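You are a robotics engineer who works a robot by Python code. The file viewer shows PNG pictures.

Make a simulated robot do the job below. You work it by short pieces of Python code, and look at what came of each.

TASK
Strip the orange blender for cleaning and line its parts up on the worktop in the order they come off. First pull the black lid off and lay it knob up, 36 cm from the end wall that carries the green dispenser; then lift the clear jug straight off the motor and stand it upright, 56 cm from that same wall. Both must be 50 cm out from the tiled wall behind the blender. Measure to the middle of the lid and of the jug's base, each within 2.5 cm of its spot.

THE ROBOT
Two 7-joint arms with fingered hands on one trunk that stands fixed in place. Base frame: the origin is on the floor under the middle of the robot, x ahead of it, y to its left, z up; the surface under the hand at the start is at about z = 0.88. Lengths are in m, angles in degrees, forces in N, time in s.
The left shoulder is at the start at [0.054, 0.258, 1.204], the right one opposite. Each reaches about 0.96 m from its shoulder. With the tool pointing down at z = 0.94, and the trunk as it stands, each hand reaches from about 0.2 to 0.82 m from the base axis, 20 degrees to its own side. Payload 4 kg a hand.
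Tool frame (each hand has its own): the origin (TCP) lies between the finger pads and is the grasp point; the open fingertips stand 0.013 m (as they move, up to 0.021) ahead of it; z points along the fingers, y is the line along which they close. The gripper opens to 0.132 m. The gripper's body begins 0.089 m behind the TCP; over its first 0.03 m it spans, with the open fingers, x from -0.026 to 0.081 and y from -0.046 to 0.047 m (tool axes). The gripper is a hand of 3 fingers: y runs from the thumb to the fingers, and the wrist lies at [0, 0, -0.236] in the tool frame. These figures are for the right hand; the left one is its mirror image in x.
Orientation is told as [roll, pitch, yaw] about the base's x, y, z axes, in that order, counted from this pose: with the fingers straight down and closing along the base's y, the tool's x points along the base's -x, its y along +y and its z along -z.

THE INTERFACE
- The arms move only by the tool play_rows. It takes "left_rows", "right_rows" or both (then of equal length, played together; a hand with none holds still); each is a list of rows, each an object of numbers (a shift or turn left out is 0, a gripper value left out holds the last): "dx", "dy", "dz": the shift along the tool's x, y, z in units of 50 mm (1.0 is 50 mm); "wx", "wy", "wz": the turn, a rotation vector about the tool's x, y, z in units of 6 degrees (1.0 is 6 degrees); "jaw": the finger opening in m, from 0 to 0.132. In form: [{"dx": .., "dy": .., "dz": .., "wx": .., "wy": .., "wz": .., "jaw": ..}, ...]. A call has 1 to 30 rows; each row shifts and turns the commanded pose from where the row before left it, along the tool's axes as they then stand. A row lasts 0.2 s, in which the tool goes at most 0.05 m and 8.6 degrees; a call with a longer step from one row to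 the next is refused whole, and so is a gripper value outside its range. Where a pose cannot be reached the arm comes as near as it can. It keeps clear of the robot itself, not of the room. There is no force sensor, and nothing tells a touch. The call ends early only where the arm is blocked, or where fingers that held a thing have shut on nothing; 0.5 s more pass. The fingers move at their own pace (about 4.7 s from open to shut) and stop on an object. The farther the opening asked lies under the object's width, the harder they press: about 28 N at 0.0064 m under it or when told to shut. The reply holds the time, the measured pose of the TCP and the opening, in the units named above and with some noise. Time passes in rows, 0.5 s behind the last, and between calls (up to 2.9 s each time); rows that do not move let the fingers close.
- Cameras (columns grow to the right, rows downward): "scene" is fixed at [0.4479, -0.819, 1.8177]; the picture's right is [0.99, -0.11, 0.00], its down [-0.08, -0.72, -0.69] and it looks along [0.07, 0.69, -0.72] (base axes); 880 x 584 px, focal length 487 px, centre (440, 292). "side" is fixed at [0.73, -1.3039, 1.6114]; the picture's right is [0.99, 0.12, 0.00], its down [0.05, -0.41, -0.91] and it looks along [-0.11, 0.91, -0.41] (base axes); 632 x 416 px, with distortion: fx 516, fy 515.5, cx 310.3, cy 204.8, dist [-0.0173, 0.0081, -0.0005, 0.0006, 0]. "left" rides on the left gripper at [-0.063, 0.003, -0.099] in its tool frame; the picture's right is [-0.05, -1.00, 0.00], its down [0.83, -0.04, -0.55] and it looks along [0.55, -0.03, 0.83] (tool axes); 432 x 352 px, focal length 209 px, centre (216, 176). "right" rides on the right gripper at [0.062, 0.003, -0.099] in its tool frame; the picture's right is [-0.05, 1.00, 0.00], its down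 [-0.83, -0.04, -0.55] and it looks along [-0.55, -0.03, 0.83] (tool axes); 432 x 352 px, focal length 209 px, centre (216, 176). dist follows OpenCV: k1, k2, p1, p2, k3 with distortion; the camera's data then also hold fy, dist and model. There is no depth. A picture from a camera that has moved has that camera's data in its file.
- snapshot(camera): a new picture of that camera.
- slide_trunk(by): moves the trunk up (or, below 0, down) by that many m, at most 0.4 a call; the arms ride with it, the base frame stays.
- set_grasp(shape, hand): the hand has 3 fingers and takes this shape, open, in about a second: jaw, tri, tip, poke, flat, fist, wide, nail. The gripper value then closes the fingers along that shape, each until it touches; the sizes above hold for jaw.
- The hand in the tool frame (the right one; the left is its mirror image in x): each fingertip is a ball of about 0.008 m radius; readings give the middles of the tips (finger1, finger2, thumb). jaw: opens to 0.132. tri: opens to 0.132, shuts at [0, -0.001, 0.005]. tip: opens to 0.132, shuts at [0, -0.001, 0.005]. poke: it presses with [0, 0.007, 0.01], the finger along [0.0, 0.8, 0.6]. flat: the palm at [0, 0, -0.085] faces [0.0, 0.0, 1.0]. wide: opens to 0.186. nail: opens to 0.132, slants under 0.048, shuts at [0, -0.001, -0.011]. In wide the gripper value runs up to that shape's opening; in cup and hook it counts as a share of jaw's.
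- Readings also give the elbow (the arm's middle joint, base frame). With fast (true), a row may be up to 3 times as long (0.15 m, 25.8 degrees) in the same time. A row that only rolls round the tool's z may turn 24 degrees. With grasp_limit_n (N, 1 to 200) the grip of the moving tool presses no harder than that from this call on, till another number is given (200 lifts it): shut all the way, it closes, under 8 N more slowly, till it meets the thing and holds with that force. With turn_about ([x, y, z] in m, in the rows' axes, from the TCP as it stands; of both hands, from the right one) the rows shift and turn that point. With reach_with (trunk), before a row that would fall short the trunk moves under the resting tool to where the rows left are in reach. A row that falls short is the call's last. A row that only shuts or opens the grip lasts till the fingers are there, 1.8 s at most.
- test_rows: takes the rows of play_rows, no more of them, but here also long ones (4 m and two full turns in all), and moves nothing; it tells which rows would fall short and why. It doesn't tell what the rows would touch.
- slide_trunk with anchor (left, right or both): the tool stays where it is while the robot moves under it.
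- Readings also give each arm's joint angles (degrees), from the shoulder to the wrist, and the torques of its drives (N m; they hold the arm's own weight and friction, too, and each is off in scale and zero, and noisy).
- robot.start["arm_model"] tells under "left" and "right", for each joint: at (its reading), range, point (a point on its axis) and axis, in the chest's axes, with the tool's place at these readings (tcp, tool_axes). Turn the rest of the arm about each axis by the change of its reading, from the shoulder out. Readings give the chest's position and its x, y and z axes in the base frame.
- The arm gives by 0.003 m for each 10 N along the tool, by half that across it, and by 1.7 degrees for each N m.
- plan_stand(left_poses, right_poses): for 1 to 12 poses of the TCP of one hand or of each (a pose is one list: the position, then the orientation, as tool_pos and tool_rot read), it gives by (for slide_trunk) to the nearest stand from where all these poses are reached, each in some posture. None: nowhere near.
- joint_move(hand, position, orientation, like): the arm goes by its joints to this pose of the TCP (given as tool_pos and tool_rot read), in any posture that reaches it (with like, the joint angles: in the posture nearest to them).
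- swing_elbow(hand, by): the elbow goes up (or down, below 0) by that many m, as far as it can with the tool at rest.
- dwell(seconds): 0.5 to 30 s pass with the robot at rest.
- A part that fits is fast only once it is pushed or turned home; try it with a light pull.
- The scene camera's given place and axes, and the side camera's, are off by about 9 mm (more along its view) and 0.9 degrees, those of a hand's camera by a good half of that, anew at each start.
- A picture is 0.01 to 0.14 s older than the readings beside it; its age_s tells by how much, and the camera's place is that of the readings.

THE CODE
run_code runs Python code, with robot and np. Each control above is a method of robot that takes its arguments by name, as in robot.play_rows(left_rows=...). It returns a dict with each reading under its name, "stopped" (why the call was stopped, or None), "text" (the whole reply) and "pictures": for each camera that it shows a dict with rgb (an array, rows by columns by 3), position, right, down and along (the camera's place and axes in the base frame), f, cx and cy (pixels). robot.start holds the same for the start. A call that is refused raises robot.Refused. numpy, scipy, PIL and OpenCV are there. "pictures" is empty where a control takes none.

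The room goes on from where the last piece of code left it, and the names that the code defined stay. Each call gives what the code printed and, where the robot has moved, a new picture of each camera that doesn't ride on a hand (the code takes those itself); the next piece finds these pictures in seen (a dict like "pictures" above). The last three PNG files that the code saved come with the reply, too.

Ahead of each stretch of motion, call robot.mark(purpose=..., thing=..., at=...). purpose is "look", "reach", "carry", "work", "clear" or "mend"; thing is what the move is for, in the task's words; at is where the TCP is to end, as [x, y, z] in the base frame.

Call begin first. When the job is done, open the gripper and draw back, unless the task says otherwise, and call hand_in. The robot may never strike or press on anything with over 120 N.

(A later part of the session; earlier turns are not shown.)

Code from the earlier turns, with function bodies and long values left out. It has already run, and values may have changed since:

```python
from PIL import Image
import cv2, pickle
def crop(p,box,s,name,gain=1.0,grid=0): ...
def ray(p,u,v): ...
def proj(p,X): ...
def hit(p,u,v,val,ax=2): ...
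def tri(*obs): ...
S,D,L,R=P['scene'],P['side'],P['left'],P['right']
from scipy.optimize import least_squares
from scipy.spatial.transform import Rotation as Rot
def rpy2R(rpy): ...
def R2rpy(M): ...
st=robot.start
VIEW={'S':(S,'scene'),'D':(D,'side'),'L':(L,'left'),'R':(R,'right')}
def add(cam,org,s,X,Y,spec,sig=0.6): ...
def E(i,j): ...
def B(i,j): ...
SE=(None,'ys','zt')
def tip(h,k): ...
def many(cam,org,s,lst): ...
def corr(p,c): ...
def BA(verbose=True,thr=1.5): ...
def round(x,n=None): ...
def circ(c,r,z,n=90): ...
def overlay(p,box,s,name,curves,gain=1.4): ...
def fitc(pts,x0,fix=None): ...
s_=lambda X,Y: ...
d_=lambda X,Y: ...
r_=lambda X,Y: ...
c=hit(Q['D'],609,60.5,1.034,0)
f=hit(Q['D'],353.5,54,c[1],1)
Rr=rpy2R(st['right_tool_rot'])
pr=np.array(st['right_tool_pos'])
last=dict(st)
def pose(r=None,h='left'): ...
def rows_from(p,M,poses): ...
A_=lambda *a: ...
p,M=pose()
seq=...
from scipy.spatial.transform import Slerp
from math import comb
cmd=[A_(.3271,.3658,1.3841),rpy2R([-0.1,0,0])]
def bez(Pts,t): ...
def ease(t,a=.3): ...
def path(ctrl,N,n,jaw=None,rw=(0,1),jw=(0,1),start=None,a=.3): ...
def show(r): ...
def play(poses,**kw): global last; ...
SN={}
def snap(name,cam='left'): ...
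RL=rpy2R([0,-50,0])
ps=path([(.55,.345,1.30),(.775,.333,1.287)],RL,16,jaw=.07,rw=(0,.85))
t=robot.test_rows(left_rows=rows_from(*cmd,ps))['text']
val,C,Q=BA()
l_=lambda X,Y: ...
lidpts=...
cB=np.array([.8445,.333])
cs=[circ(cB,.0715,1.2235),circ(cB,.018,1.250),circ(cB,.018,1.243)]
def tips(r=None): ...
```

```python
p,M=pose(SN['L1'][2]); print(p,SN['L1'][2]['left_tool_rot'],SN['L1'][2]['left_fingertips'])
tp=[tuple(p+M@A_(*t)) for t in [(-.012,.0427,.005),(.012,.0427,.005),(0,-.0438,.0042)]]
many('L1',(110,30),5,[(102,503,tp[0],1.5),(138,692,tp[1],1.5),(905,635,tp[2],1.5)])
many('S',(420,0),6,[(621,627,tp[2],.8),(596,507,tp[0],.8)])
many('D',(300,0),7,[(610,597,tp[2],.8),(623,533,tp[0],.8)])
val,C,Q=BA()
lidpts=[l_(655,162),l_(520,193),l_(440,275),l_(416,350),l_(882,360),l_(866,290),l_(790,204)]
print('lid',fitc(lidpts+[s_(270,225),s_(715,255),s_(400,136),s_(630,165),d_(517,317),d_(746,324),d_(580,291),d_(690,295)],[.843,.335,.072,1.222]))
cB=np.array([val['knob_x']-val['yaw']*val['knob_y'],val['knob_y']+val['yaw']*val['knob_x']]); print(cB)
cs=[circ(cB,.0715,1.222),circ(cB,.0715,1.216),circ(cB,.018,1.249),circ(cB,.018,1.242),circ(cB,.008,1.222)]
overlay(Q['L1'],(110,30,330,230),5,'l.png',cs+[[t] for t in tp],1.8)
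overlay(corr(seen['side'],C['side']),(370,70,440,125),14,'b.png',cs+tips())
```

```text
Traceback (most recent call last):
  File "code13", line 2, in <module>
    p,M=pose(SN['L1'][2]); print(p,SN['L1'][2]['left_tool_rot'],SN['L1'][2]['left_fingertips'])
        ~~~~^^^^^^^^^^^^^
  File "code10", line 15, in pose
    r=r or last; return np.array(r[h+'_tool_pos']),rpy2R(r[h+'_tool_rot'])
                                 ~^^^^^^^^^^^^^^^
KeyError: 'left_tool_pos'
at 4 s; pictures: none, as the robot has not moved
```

```python
print(SN['L1'][2].keys(), SN['L1'][2]['text'])
p,M=pose(); print(M.T@(SN['L1'][0]['position']-p), M.T@SN['L1'][0]['along'])
p0,M0=pose(st); print(M0.T@(L['position']-p0), M0.T@L['along'])
tp=[tuple(p+M@A_(*t)) for t in [(-.012,.0427,.005),(.012,.0427,.005),(0,-.0438,.0042)]]
many('L1',(110,30),5,[(102,503,tp[0],1.5),(138,692,tp[1],1.5),(905,635,tp[2],1.5)])
many('S',(420,0),6,[(621,627,tp[2],.8),(596,507,tp[0],.8)])
many('D',(300,0),7,[(610,597,tp[2],.8),(623,533,tp[0],.8)])
val,C,Q=BA()
lidpts=[l_(655,162),l_(520,193),l_(440,275),l_(416,350),l_(882,360),l_(866,290),l_(790,204)]
print('lid',fitc(lidpts+[s_(270,225),s_(715,255),s_(400,136),s_(630,165),d_(517,317),d_(746,324),d_(580,291),d_(690,295)],[.843,.335,.072,1.222]))
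cB=np.array([val['knob_x']-val['yaw']*val['knob_y'],val['knob_y']+val['yaw']*val['knob_x']]); print(cB)
cs=[circ(cB,.0715,1.222),circ(cB,.0715,1.216),circ(cB,.018,1.249),circ(cB,.018,1.242),circ(cB,.008,1.222)]
overlay(Q['L1'],(110,30,330,230),5,'l.png',cs+[[t] for t in tp],1.8)
overlay(corr(seen['side'],C['side']),(370,70,440,125),14,'b.png',cs+tips())
```

```text
dict_keys(['stopped', 'text', 'taken', 'pictures']) taken
[-0.062   0.0005 -0.0986] [ 0.5543 -0.0285  0.8319]
[-0.0631 -0.     -0.0977] [ 0.5556 -0.0249  0.8311]
{'xf': (0.4253, 0.0009), 'zt': (0.8796, 0.0012), 'xb': (1.0327, 0.0012), 'ye': (0.8436, 0.0031), 'tx': (0.4469, 0.0012), 'tz': (0.6799, 0.0014), 'T': (0.153, 0.0004), 'Tz': (0.1529, 0.0003), 'ys': (0.1308, 0.0019), 'yr': (-0.5844, 0.0026), 'ty': (-0.0657, 0.002), 'yaw': (-0.0034, 0.0018), 'bz': (0.6804, 0.0016), 'ht_x': (0.8396, 0.0016), 'ht_y': (0.2293, 0.0021), 'ht_z': (1.1931, 0.0017), 'hb_x': (0.8394, 0.0025), 'hb_y': (0.2385, 0.0039), 'hb_z': (1.0692, 0.003), 'knob_x': (0.8392, 0.0012), 'knob_y': (0.3325, 0.0017), 'knob_z': (1.2461, 0.0014)}
scene [ 0.0058 -0.0042 -0.0034] [-0.2963 -0.0203  0.2331]
side [-0.0013 -0.0029  0.0074] [-0.6244  0.0804  0.0697]
left [0.0005 0.006  0.0049] [-0.0084 -0.6146  0.061 ]
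right [ 0.0004  0.0002 -0.0066] [ 0.149   0.4241 -0.0624]
S 370 152 (np.float64(0.41606979835159535), np.float64(-0.06320006091056785), np.float64(1.3903)) [ 0.5 -1.6]
R 190 71 ('xf', None, 'zt') [-2.3  0. ]
D 577 339 ('xb', None, 'bz+(3)*Tz') [1.6 0. ]
lid (array([0.841 , 0.3293, 0.0717, 1.2234]), array([ 0.3, -0.3,  0.2, -0.3,  0.3, -0.5, -0.1,  0.4,  0.4, -0.1,  0.1,
       -0.1, -0. ,  0.3,  0. ]))
[0.8403 0.3297]
at 4 s; pictures: l.png, b.png
```

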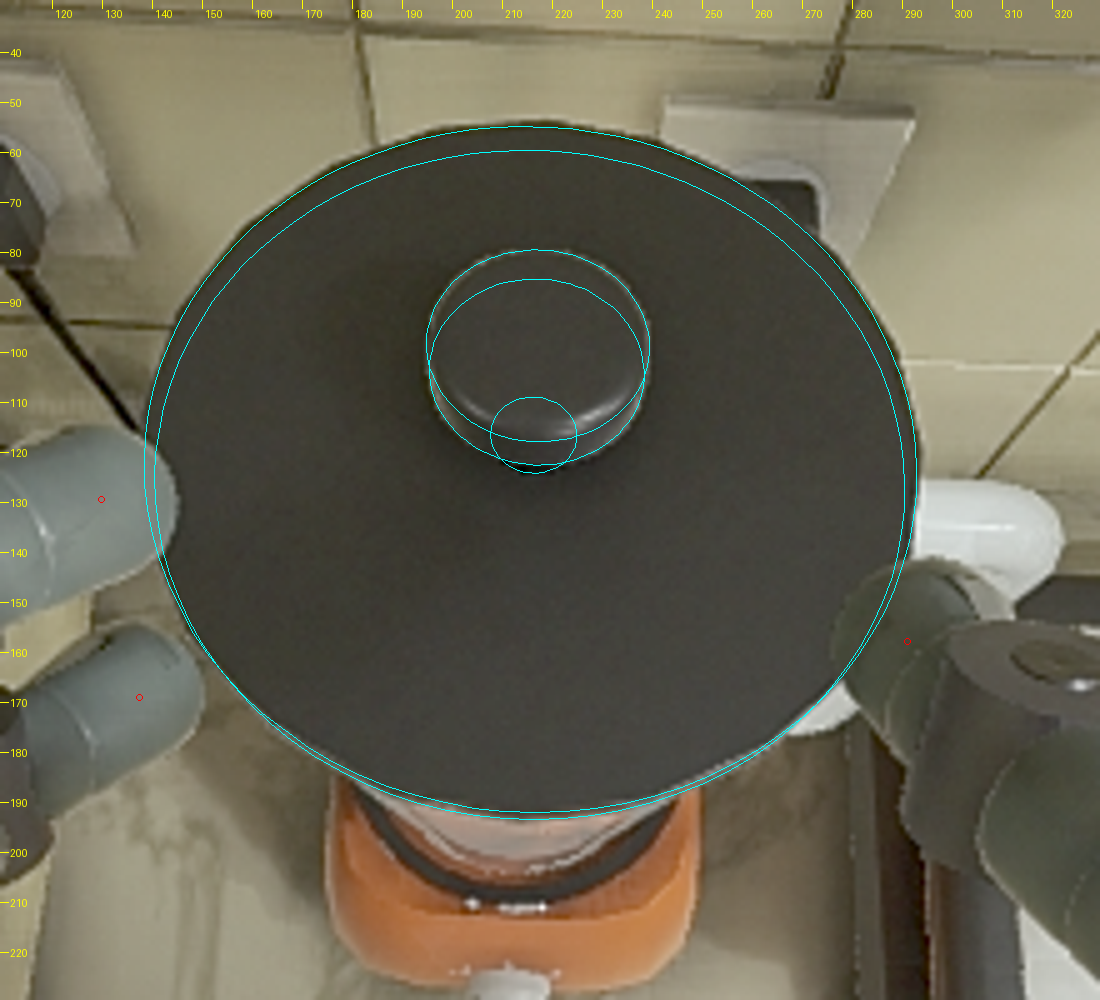

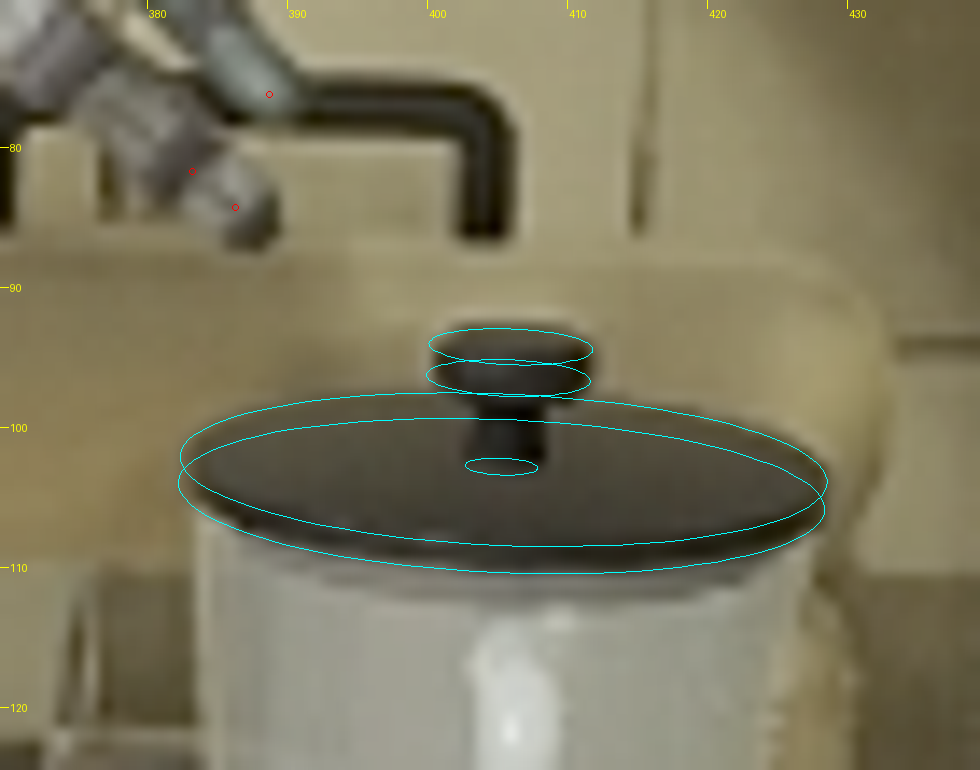

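```python
robot.mark(purpose='reach',thing='black lid',at=[.8402,.3308,1.246])
play(path([(.81,.331,1.272),(.8402,.3308,1.246)],RL,7,jaw=.054))
q=snap('L2')
overlay(q,(90,50,350,300),4,'l.png',cs+tips(),1.8)
overlay(corr(seen['side'],C['side']),(370,70,440,125),14,'b.png',cs+tips()) if False else None
overlay(snap('D2','side'),(350,50,440,125),10,'b.png',tips())
```

```text
stopped None t 6.2
  left_tool_pos [0.8389, 0.3294, 1.2482]
  left_tool_rot [0.1, -50.0, -0.1]
  left_opening 0.054
  left_fingertips [[-0.0121, 0.0355, 0.005], [0.012, 0.0349, 0.0047], [-0.0003, -0.0358, 0.0034]]
  left_joint angles [-42.5, 145.7, 45.3, 56.2, -64.4, 44.2, -75.6]
  left_joint torques [20.99, 3.89, 7.79, -5.16, 0.51, -0.82, -0.1]
  left_elbow [0.2922, 0.4315, 1.3729]
  right_tool_pos [0.4156, 0.0116, 1.3951]
  chest position [0.0189, 0.0022, 1.2084]
  cmd [0.8402 0.3308 1.246 ] [ -0. -50.   0.]
at 6 s; pictures: scene, side, l.png, b.png
```

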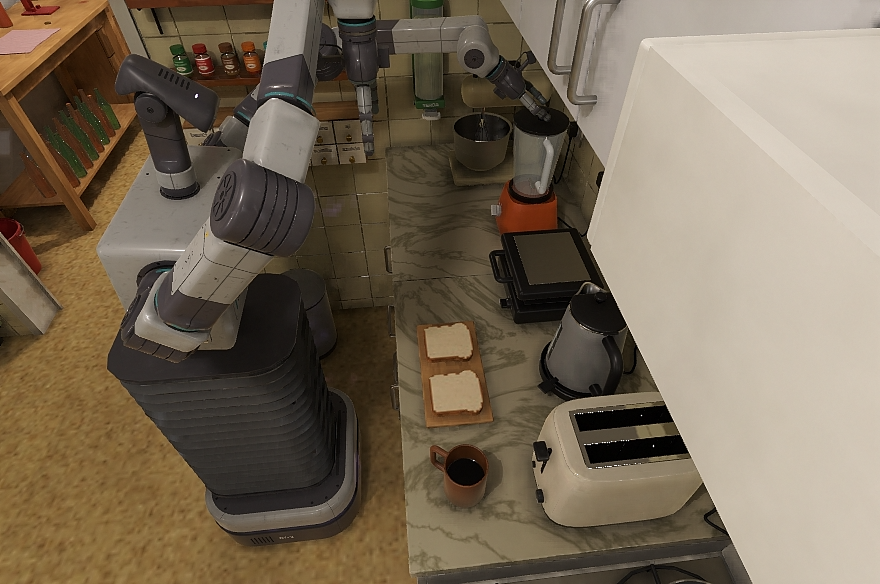

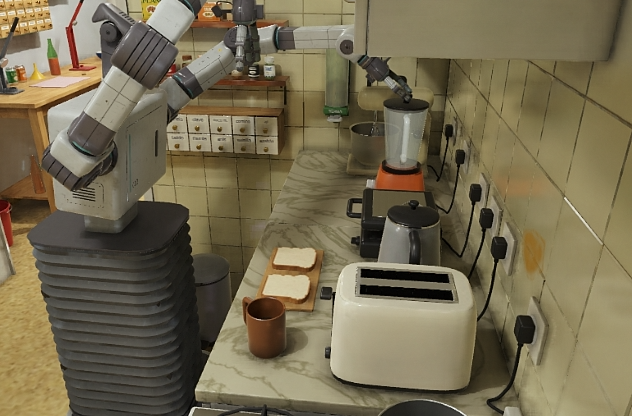

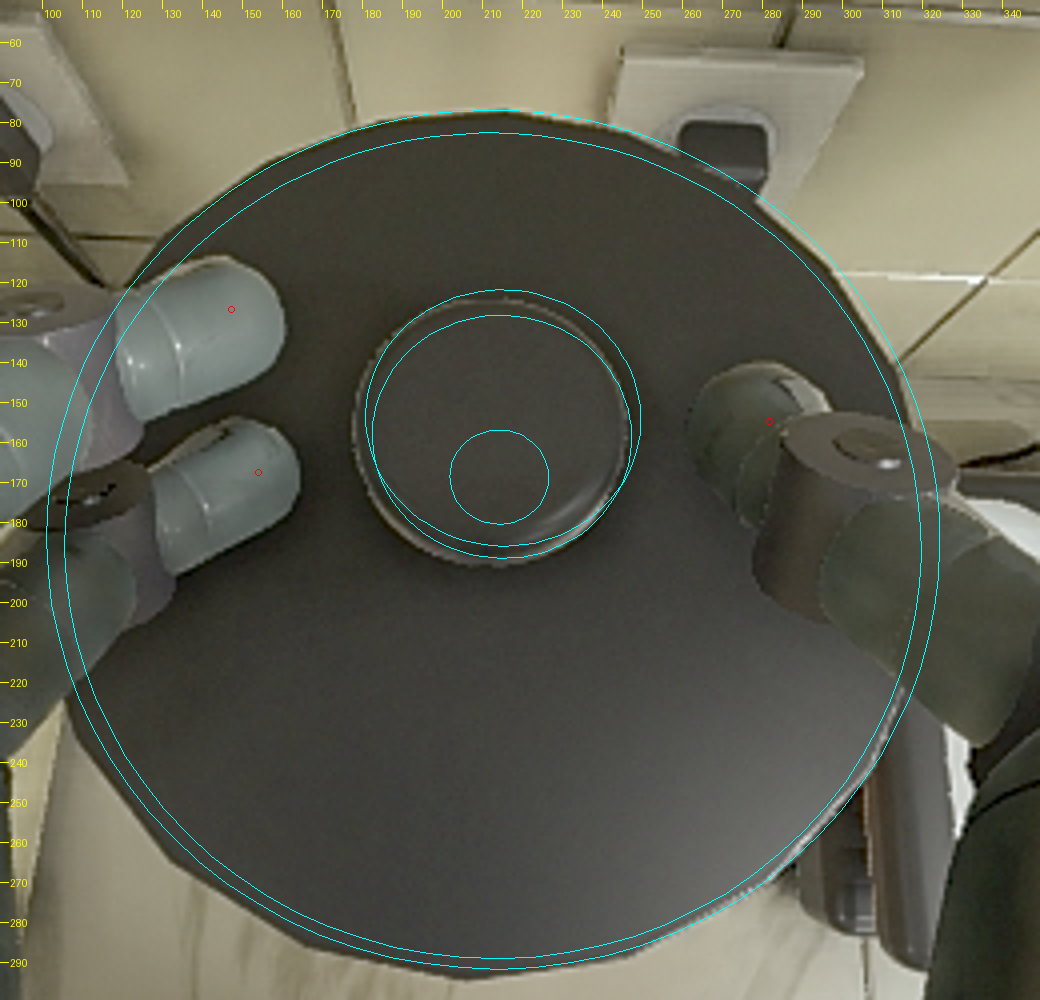

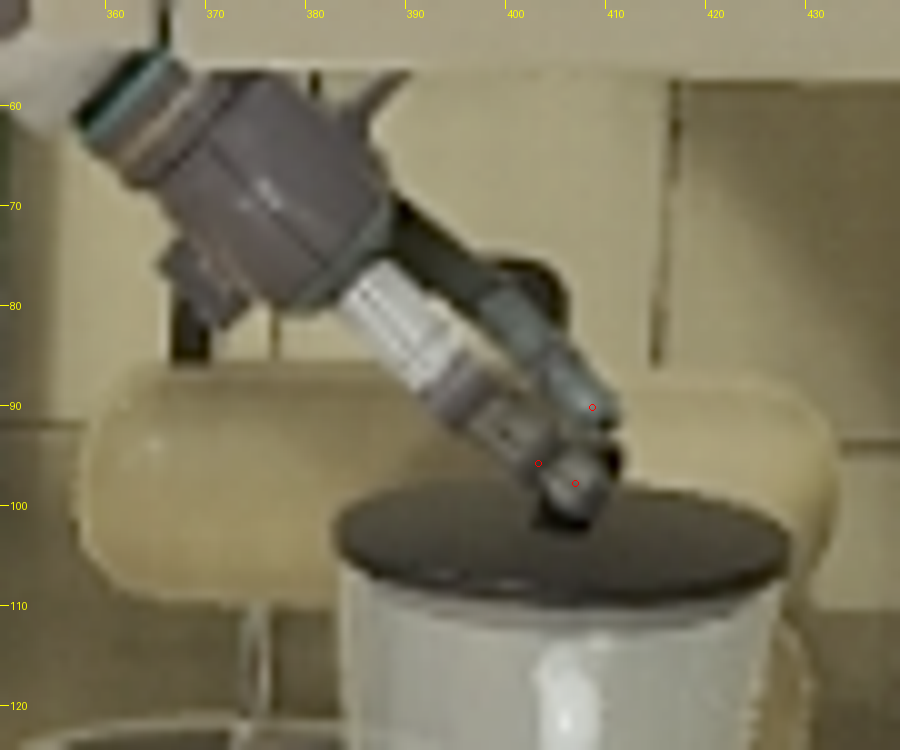

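```python
play([(cmd[0],cmd[1],0.0)])
crop(snap('L3'),(90,50,350,300),3,'l0.png',1.8,10)
robot.mark(purpose='work',thing='black lid',at=[.8402,.3308,1.28])
play(path([cmd[0]+[0,0,.012]],RL,4))
crop(snap('L4'),(90,50,350,300),3,'l.png',1.8,10)
q=snap('D4','side')
def pair(ps,box,s,name,gain=1.4):
    ims=[]
    for p in ps: crop(p,box,s,'/tmp/t.bmp',gain,10); ims.append(np.array(Image.open('/tmp/t.bmp')))
    Image.fromarray(np.hstack(ims)).save(name)
pair([Q['D2'],q],(360,70,440,195),7,'b.png')
```

```text
stopped None t 8.1
  left_tool_pos [0.8388, 0.3285, 1.2472]
  left_tool_rot [0.0, -50.0, -0.1]
  left_opening 0.0269
  left_fingertips [[-0.012, 0.0203, 0.0051], [0.0111, 0.0189, 0.005], [-0.0003, -0.0208, 0.0033]]
  left_joint angles [-42.6, 145.7, 45.3, 56.3, -64.4, 44.1, -75.5]
  left_joint torques [21.29, 3.38, 7.62, -5.82, 0.36, -0.75, -0.19]
  left_elbow [0.2922, 0.4315, 1.3729]
  right_tool_pos [0.4162, 0.0112, 1.3949]
  chest position [0.0187, 0.0015, 1.2089]
  cmd [0.8402 0.3308 1.246 ] [ -0. -50.   0.]
stopped None t 9.9
  left_tool_pos [0.8393, 0.3293, 1.2586]
  left_tool_rot [0.1, -50.0, -0.2]
  left_opening 0.0271
  left_fingertips [[-0.012, 0.0203, 0.0051], [0.0118, 0.0184, 0.0044], [-0.0003, -0.0208, 0.0033]]
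  left_joint angles [-42.2, 146.3, 45.6, 54.8, -63.5, 45.4, -76.6]
  left_joint torques [21.62, 5.19, 7.63, -5.46, 0.55, -0.87, -0.11]
  left_elbow [0.2921, 0.4283, 1.3762]
  right_tool_pos [0.416, 0.0115, 1.395]
  chest position [0.0185, 0.0019, 1.2089]
  cmd [0.8402 0.3308 1.258 ] [ -0. -50.   0.]
at 10 s; pictures: scene, side, l0.png, l.png, b.png
```

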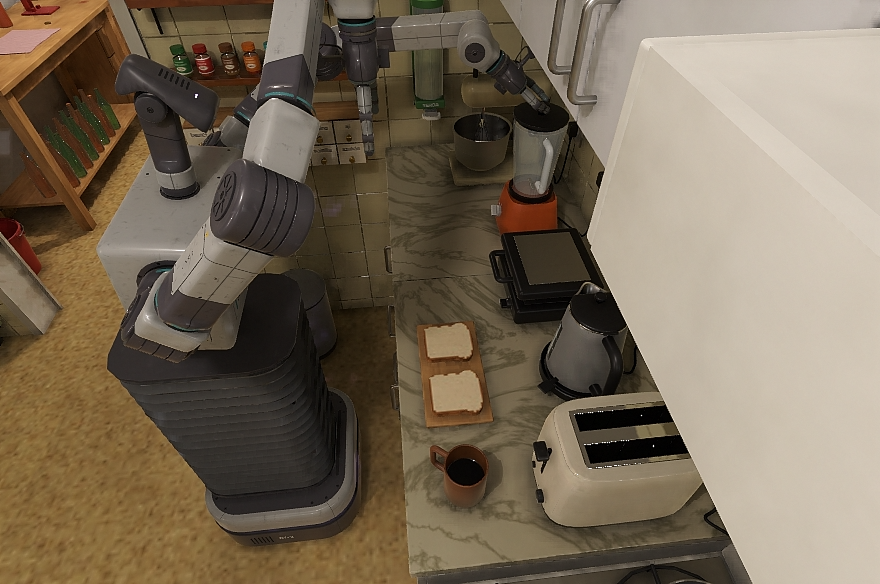

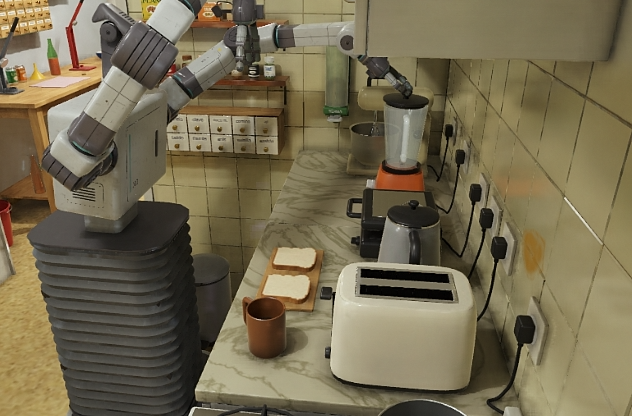

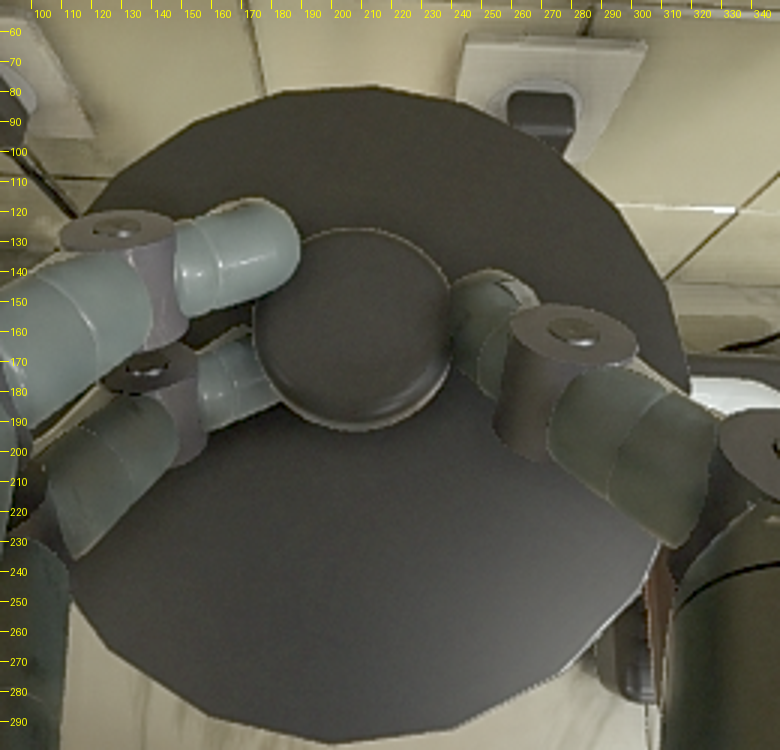

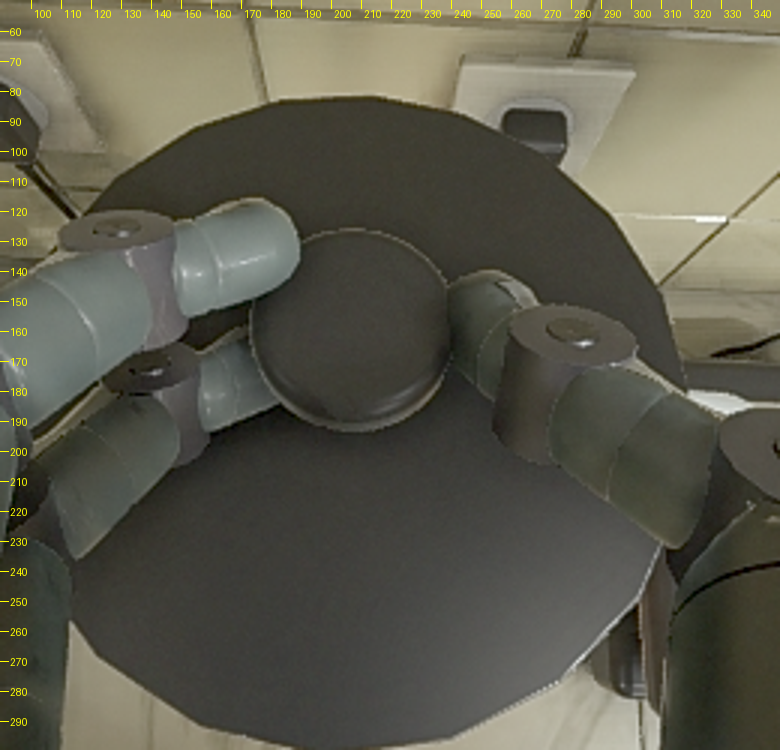

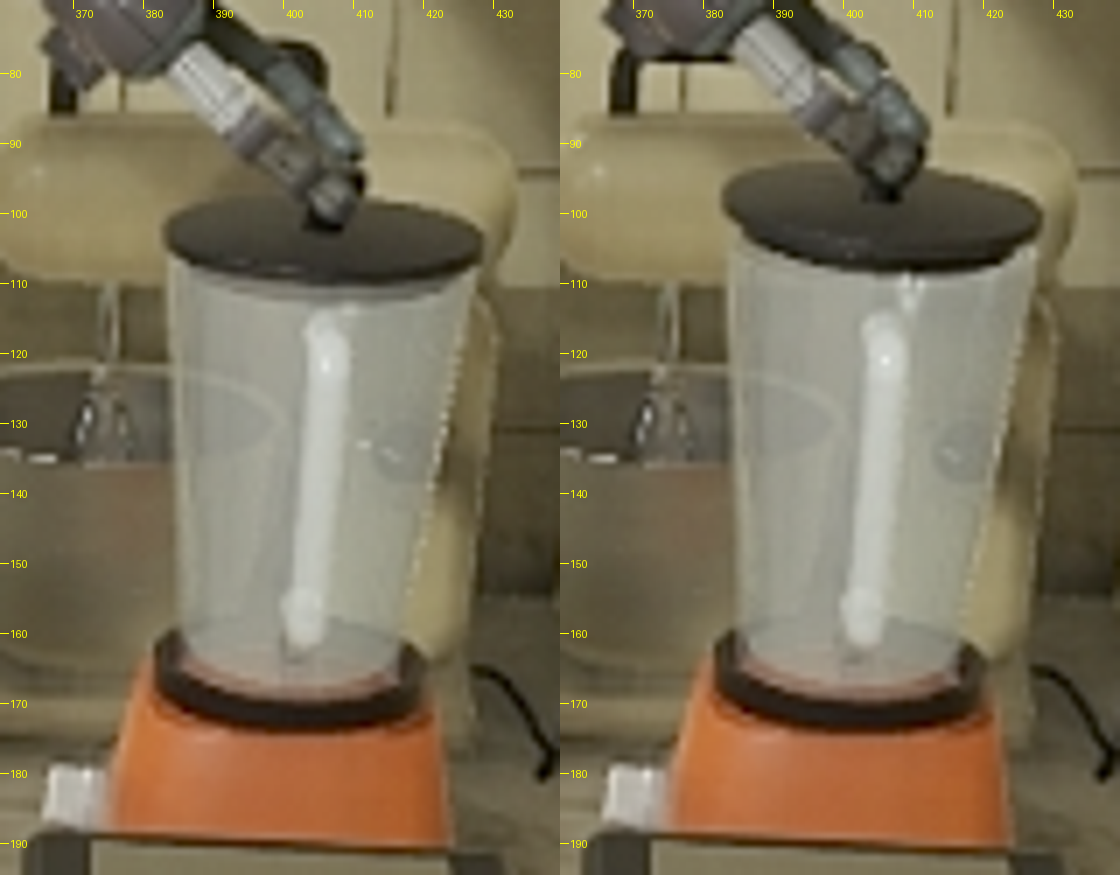

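```python
p0=cmd[0].copy()
pre=[(p0+[0,0,.005],RL),(p0+[0,0,.014],RL),(p0+[-.003,0,.023],RL)]
ps=pre+path([(.80,.34,1.305),(.53,.43,1.33),(.535,.482,1.20),(.535,.482,.955)],RL,21,start=pre[-1],a=.22)
for q_ in ps: print(q_[0], round(np.hypot(*(q_[0][:2]-cB)),3))
t=robot.test_rows(left_rows=rows_from(*cmd,ps))['text']; print(t)
ok=all(q_[0][2]>1.272 or np.hypot(*(q_[0][:2]-cB))>.16 for q_ in ps[2:])
print(ok)
if t.startswith('every row') and ok:
    robot.mark(purpose='carry',thing='black lid',at=[.535,.482,.921])
    play(ps); crop(snap('L5'),(0,0,432,352),3,'l.png',1.4,20)
    crop(snap('D5','side'),(260,110,380,220),8,'b.png',1.4,10)
    crop(snap('S5','scene'),(360,140,500,260),7,'a.png',1.6,10)
```

```text
[0.8402 0.3308 1.263 ] 0.001
[0.8402 0.3308 1.272 ] 0.001
[0.8372 0.3308 1.281 ] 0.003
[0.8339 0.3317 1.2828] 0.007
[0.8234 0.3347 1.2867] 0.018
[0.8054 0.3405 1.2911] 0.037
[0.7799 0.3492 1.2947] 0.063
[0.7477 0.3609 1.2964] 0.098
[0.7143 0.3739 1.295 ] 0.133
[0.6816 0.3876 1.29  ] 0.169
[0.6501 0.4018 1.2807] 0.203
[0.6207 0.4163 1.2663] 0.236
[0.5948 0.4304 1.2461] 0.265
[0.5738 0.4435 1.2202] 0.29
[0.5584 0.4545 1.1899] 0.308
[0.5479 0.4634 1.1568] 0.321
[0.5415 0.4702 1.1222] 0.33
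[0.5378 0.4751 1.0869] 0.336
[0.5359 0.4785 1.0513] 0.339
[0.5352 0.4806 1.017 ] 0.34
[0.535  0.4816 0.9899] 0.341
[0.535  0.4819 0.9705] 0.341
[0.535  0.482  0.9589] 0.341
[0.535 0.482 0.955] 0.341
every row is in reach
left fingertips at the last pose, as now bent (base frame): [[0.545, 0.502, 0.963], [0.529, 0.501, 0.945], [0.536, 0.461, 0.955]]
True
stopped None t 15.6
  left_tool_pos [0.5347, 0.4812, 0.9574]
  left_tool_rot [0.1, -50.0, -0.2]
  left_opening 0.0264
  left_fingertips [[-0.012, 0.0203, 0.0051], [0.0118, 0.0184, 0.0044], [-0.0003, -0.0208, 0.0033]]
  left_joint angles [-17.6, 51.3, 34.9, 117.6, -122.6, 58.1, -87.0]
  left_joint torques [6.46, 13.26, 8.96, 5.44, 0.75, -0.89, -0.17]
  left_elbow [-0.0053, 0.5341, 1.0147]
  right_tool_pos [0.416, 0.0115, 1.395]
  chest position [0.0181, 0.0023, 1.2089]
  cmd [0.535 0.482 0.955] [  0. -50.   0.]
at 16 s; pictures: scene, side, l.png, b.png, a.png
```

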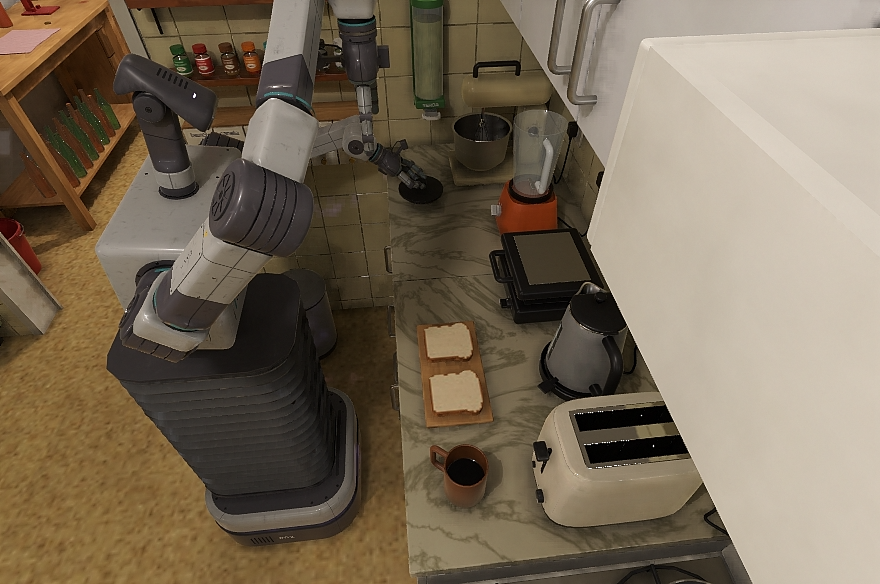

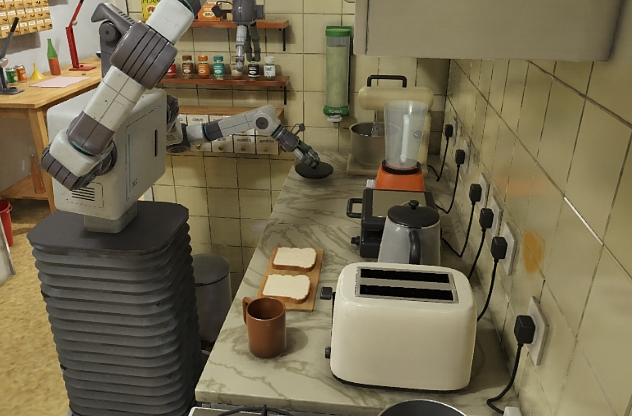

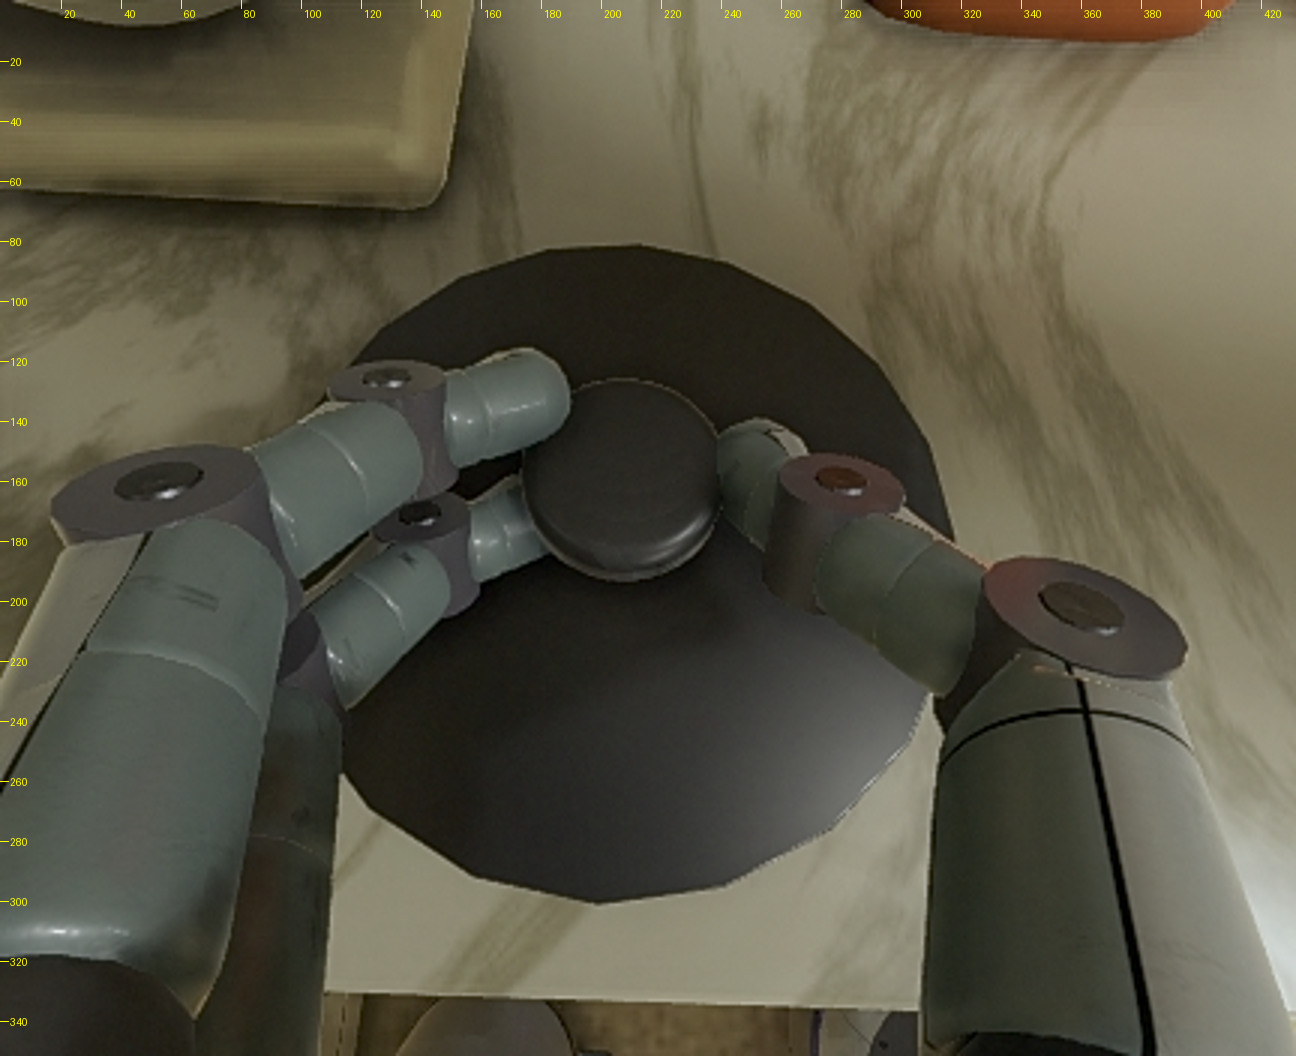

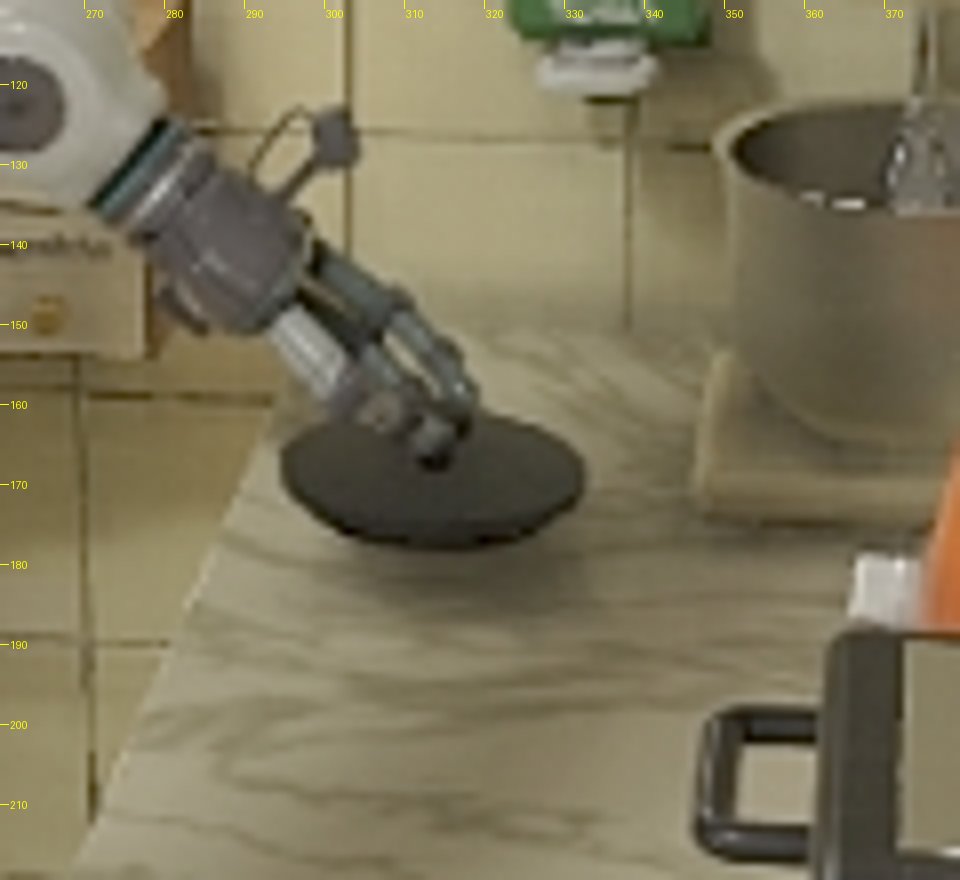

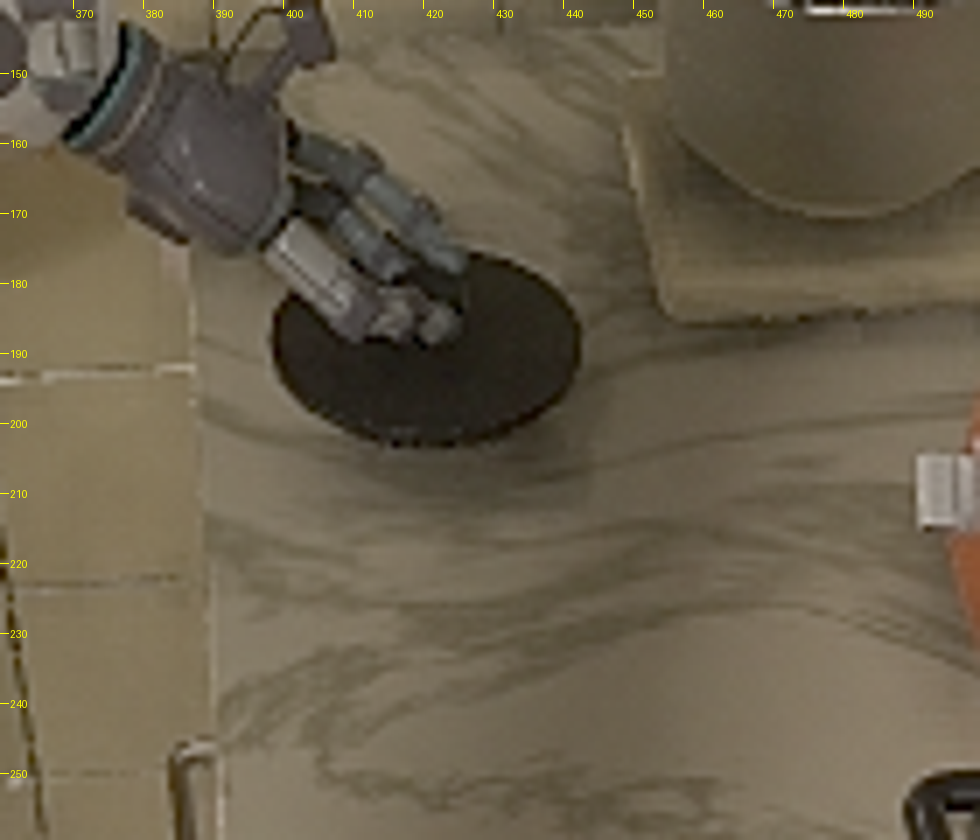

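```python
q=Q['L5']; print('front edge',hit(q,110,330.7,.8796),hit(q,305,335.7,.8796))
rim=[(q,X/3,Y/3) for X,Y in [(383,327),(459,277),(548,249),(640,243),(728,262),(810,301),(878,362),(927,440),(370,810),(473,877),(599,904),(724,887),(833,829),(909,742)]]
rim+=[(Q['D5'],260+X/8,110+Y/8) for X,Y in [(279,458),(587,478),(500,415)]]+[(Q['S5'],360+X/7,140+Y/7) for X,Y in [(271,342),(583,345),(480,252)]]
kn=[(q,X/3,Y/3) for X,Y in [(622,378),(522,480),(720,480),(625,581)]]
def lidcurves(x):
    Rm=Rot.from_rotvec([x[3],x[4],0]).as_matrix()
    return [circ((0,0),r,z,120)@Rm.T+x[:3] for r,z in[(.0722,-.023),(.0183,.002),(.063,-.041)]]
def dist(cv,p,u,v):
    c=np.array([proj(p,X) for X in cv]); return cv2.pointPolygonTest(((c-[u,v])*100).astype(np.float32),(0.,0.),True)/100
def res(x):
    a,b,_=lidcurves(x-[0,0,0,1,1]); return [dist(a,*o) for o in rim]+[dist(b,*o) for o in kn]
s=least_squares(res,[.535,.483,.956,1,1],diff_step=2e-4); xl=s.x-[0,0,0,1,1]; print(xl[:3],np.degrees(xl[3:]),np.round(s.fun,1))
overlay(Q['D5'],(285,145,345,195),14,'b.png',lidcurves(xl),1.6)
overlay(Q['S5'],(390,165,450,215),14,'a.png',lidcurves(xl),1.8)
```

```text
front edge [0.425  0.5526 0.8796] [0.4253 0.4081 0.8796]
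[0.533  0.4853 0.9562] [0.912  1.2817] [-0.  -0.1  0.2 -0.1  0.2 -0.2 -0.   0.3 -0.2 -0.1  0.2 -0.1 -0.4 -0.1
  0.7 -0.5 -0.2  1.2 -0.3  0.1 -1.5  1.9  2.1 -1.2]
at 16 s; pictures: b.png, a.png
```

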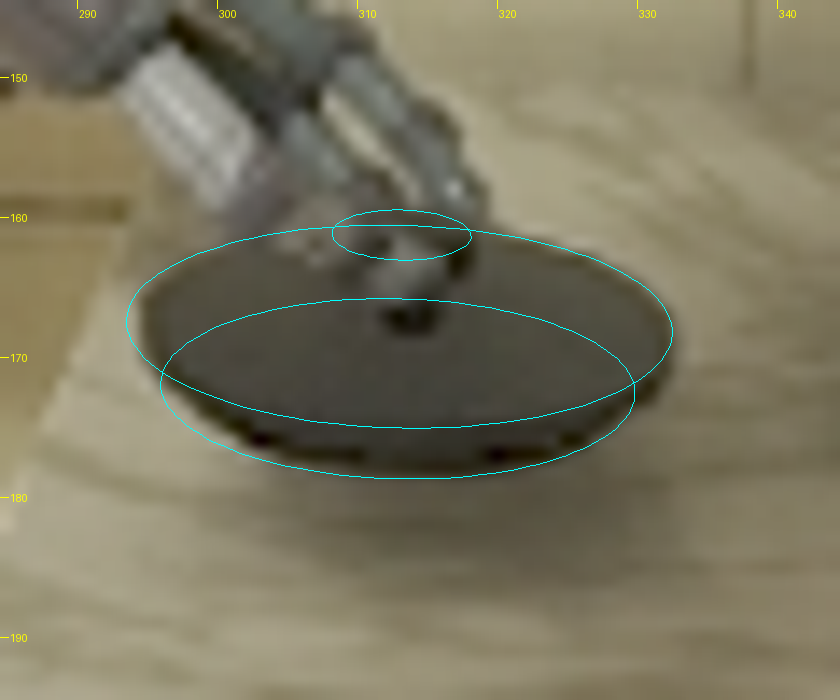

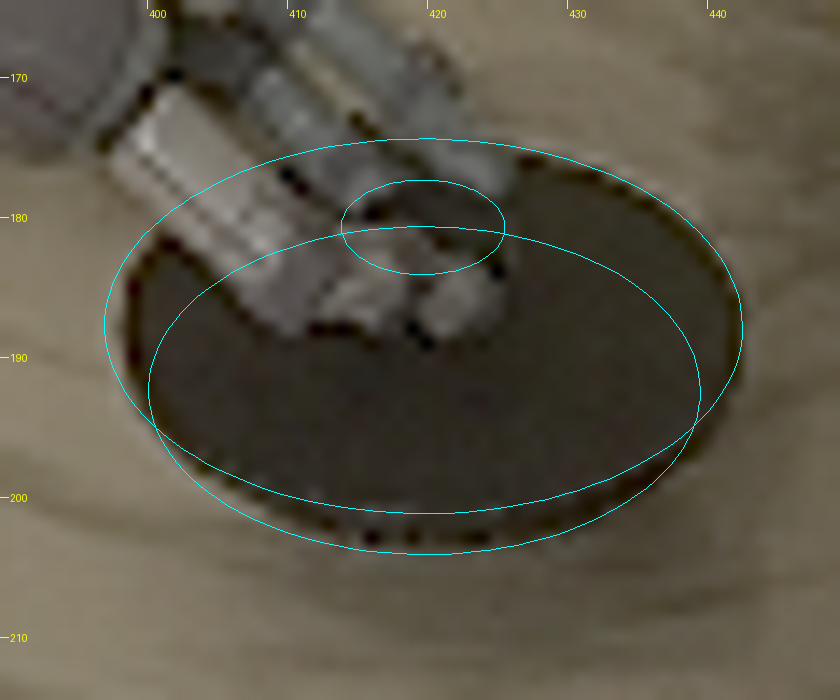

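```python
RL2=rpy2R([0,-51.5,0])
play(path([(.536,.480,.9185)],RL2,6))
pair([Q['L5'],snap('L6')],(90,30,350,345),2,'l.png',1.6)
pair([Q['D5'],snap('D6','side')],(285,145,345,200),9,'b.png',1.6)
```

```text
stopped None t 17.1
  left_tool_pos [0.5337, 0.4806, 0.9219]
  left_tool_rot [0.0, -51.6, 0.0]
  left_opening 0.0264
  left_fingertips [[-0.012, 0.0203, 0.0051], [0.0118, 0.0184, 0.0044], [-0.0003, -0.0208, 0.0033]]
  left_joint angles [-19.5, 48.1, 32.2, 116.3, -124.9, 51.9, -89.2]
  left_joint torques [3.95, 11.67, 8.22, 5.52, 0.63, -0.4, -0.22]
  left_elbow [-0.0183, 0.5212, 1.0012]
  right_tool_pos [0.4158, 0.0115, 1.3951]
  chest position [0.0178, 0.0022, 1.2089]
  cmd [0.536  0.48   0.9185] [  0.  -51.5   0. ]
at 17 s; pictures: scene, side, l.png, b.png
```

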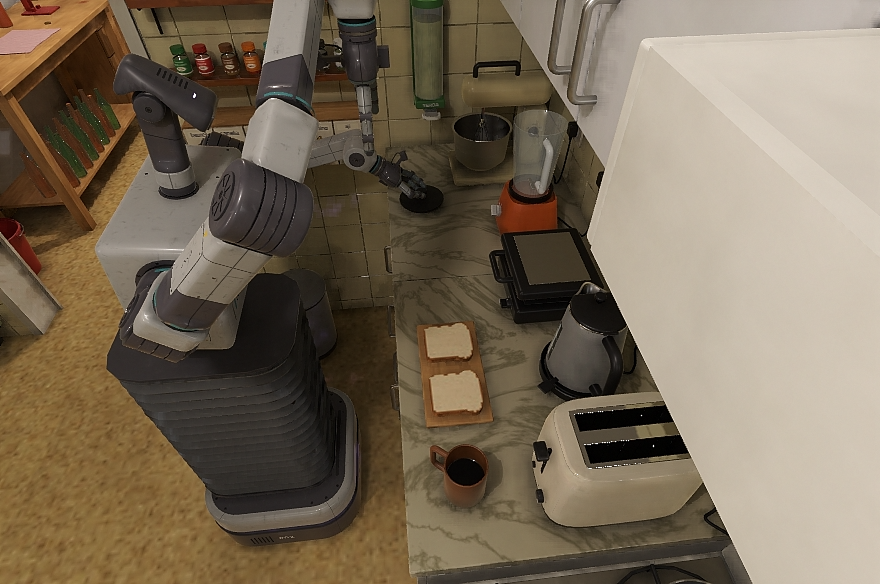

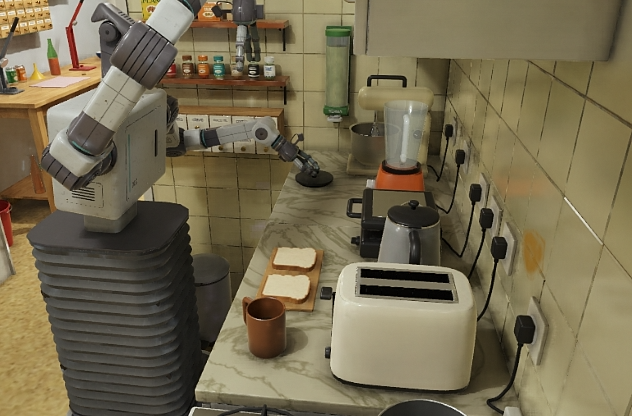

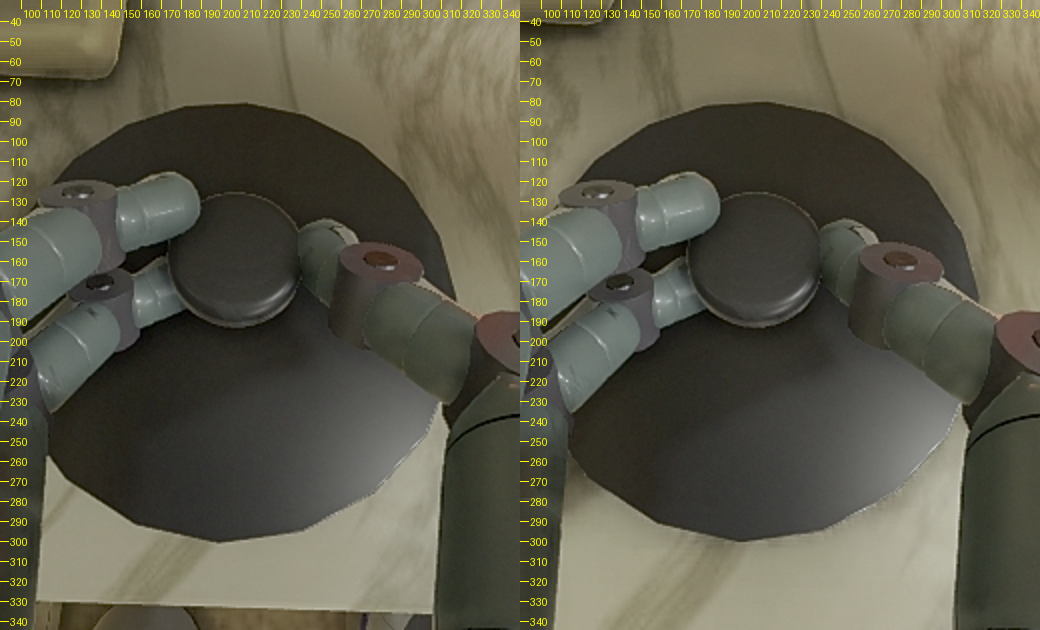

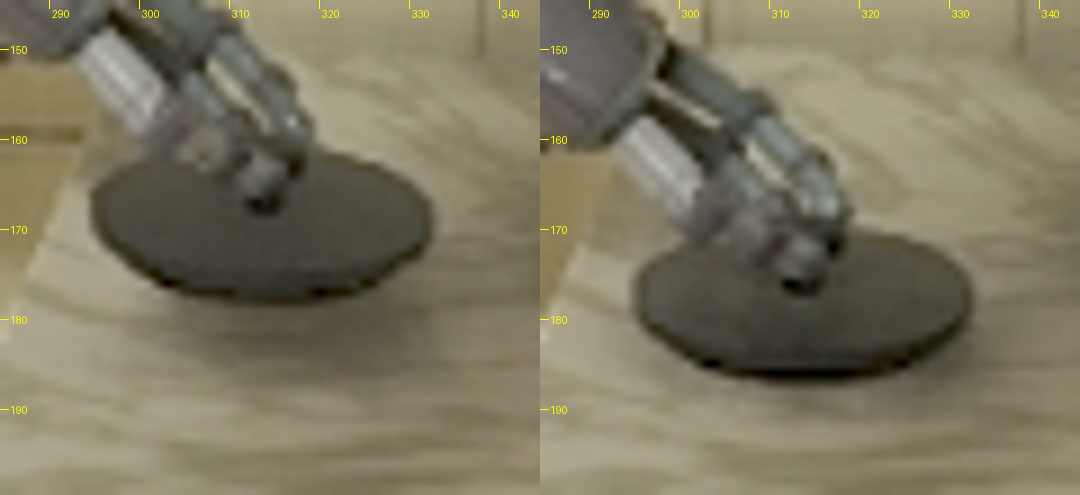

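```python
RJ=rpy2R([0,-80,-28]); cJ=A_(.8403,.3305,1.072)
gJ=cJ-.002*RJ[:,2]; preJ=gJ-.095*RJ[:,2]
print(gJ,preJ)
ps=path([(.515,.48,1.0),(.60,.45,1.10),preJ],RJ,15,jaw=.132,rw=(.15,.95))
t=robot.test_rows(left_rows=rows_from(*cmd,ps+[(gJ,RJ),(gJ+[0,0,.045],RJ),(A_(.6,.29,1.1),RJ),(A_(.535,.283,.947),RJ),(A_(.44,.335,.98),RJ)]))['text']; print(t)
if t.startswith('every row'):
    robot.mark(purpose='clear',thing='black lid',at=[.53,.478,.98])
    play([(cmd[0],cmd[1],.052)])
    robot.mark(purpose='reach',thing='clear jug',at=[float(v) for v in gJ])
    play(ps)
    cj=[circ(cJ,.064,1.004),circ(cJ,.064,1.016),circ(cJ,.051,1.004),circ(cJ,.0567,1.072),circ(cJ,.069,1.217)]
    overlay(snap('L7'),(0,0,432,352),3,'l.png',cj+tips(),1.3)
    tl=(.5347,.482)
    overlay(snap('S7','scene'),(380,100,580,240),5,'a.png',[circ(tl,.0717,.897)]+cj,1.6)
    overlay(snap('D7','side'),(280,90,440,200),6,'b.png',[circ(tl,.0717,.897)]+cj,1.4)
```

```text
[0.8386 0.3314 1.0723] [0.756  0.3753 1.0888]
every row is in reach
left fingertips at the last pose, as now bent (base frame): [[0.454, 0.349, 0.993], [0.449, 0.351, 0.969], [0.432, 0.315, 0.981]]
stopped None t 18.5
  left_tool_pos [0.5334, 0.4801, 0.9215]
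  left_tool_rot [0.1, -51.4, -0.1]
  left_opening 0.0523
  left_fingertips [[-0.0114, 0.0348, 0.0048], [0.0124, 0.0341, 0.005], [-0.0003, -0.0351, 0.0045]]
  left_joint angles [-19.5, 48.2, 32.1, 116.3, -125.0, 51.9, -89.2]
  left_joint torques [5.39, 12.67, 8.65, 6.03, 0.69, -0.72, -0.12]
  left_elbow [-0.0183, 0.5212, 1.0012]
  right_tool_pos [0.4159, 0.0115, 1.395]
  chest position [0.0179, 0.0022, 1.2089]
  cmd [0.536  0.48   0.9185] [  0.  -51.5   0. ]
stopped None t 22.0
  left_tool_pos [0.7532, 0.3755, 1.0905]
  left_tool_rot [0.8, -80.1, -28.5]
  left_opening 0.1321
  left_fingertips [[-0.0118, 0.0743, 0.0052], [0.0122, 0.074, 0.0048], [-0.0003, -0.075, 0.0031]]
  left_joint angles [34.8, 42.0, -3.9, 81.4, -89.1, 41.3, -137.7]
  left_joint torques [16.41, 10.81, 7.47, 7.32, 0.76, -0.68, -0.13]
  left_elbow [0.1957, 0.4835, 0.9935]
  right_tool_pos [0.4158, 0.0116, 1.395]
  chest position [0.0184, 0.002, 1.2082]
  cmd [0.756  0.3753 1.0888] [  0. -80. -28.]
at 22 s; pictures: scene, side, l.png, a.png, b.png
```

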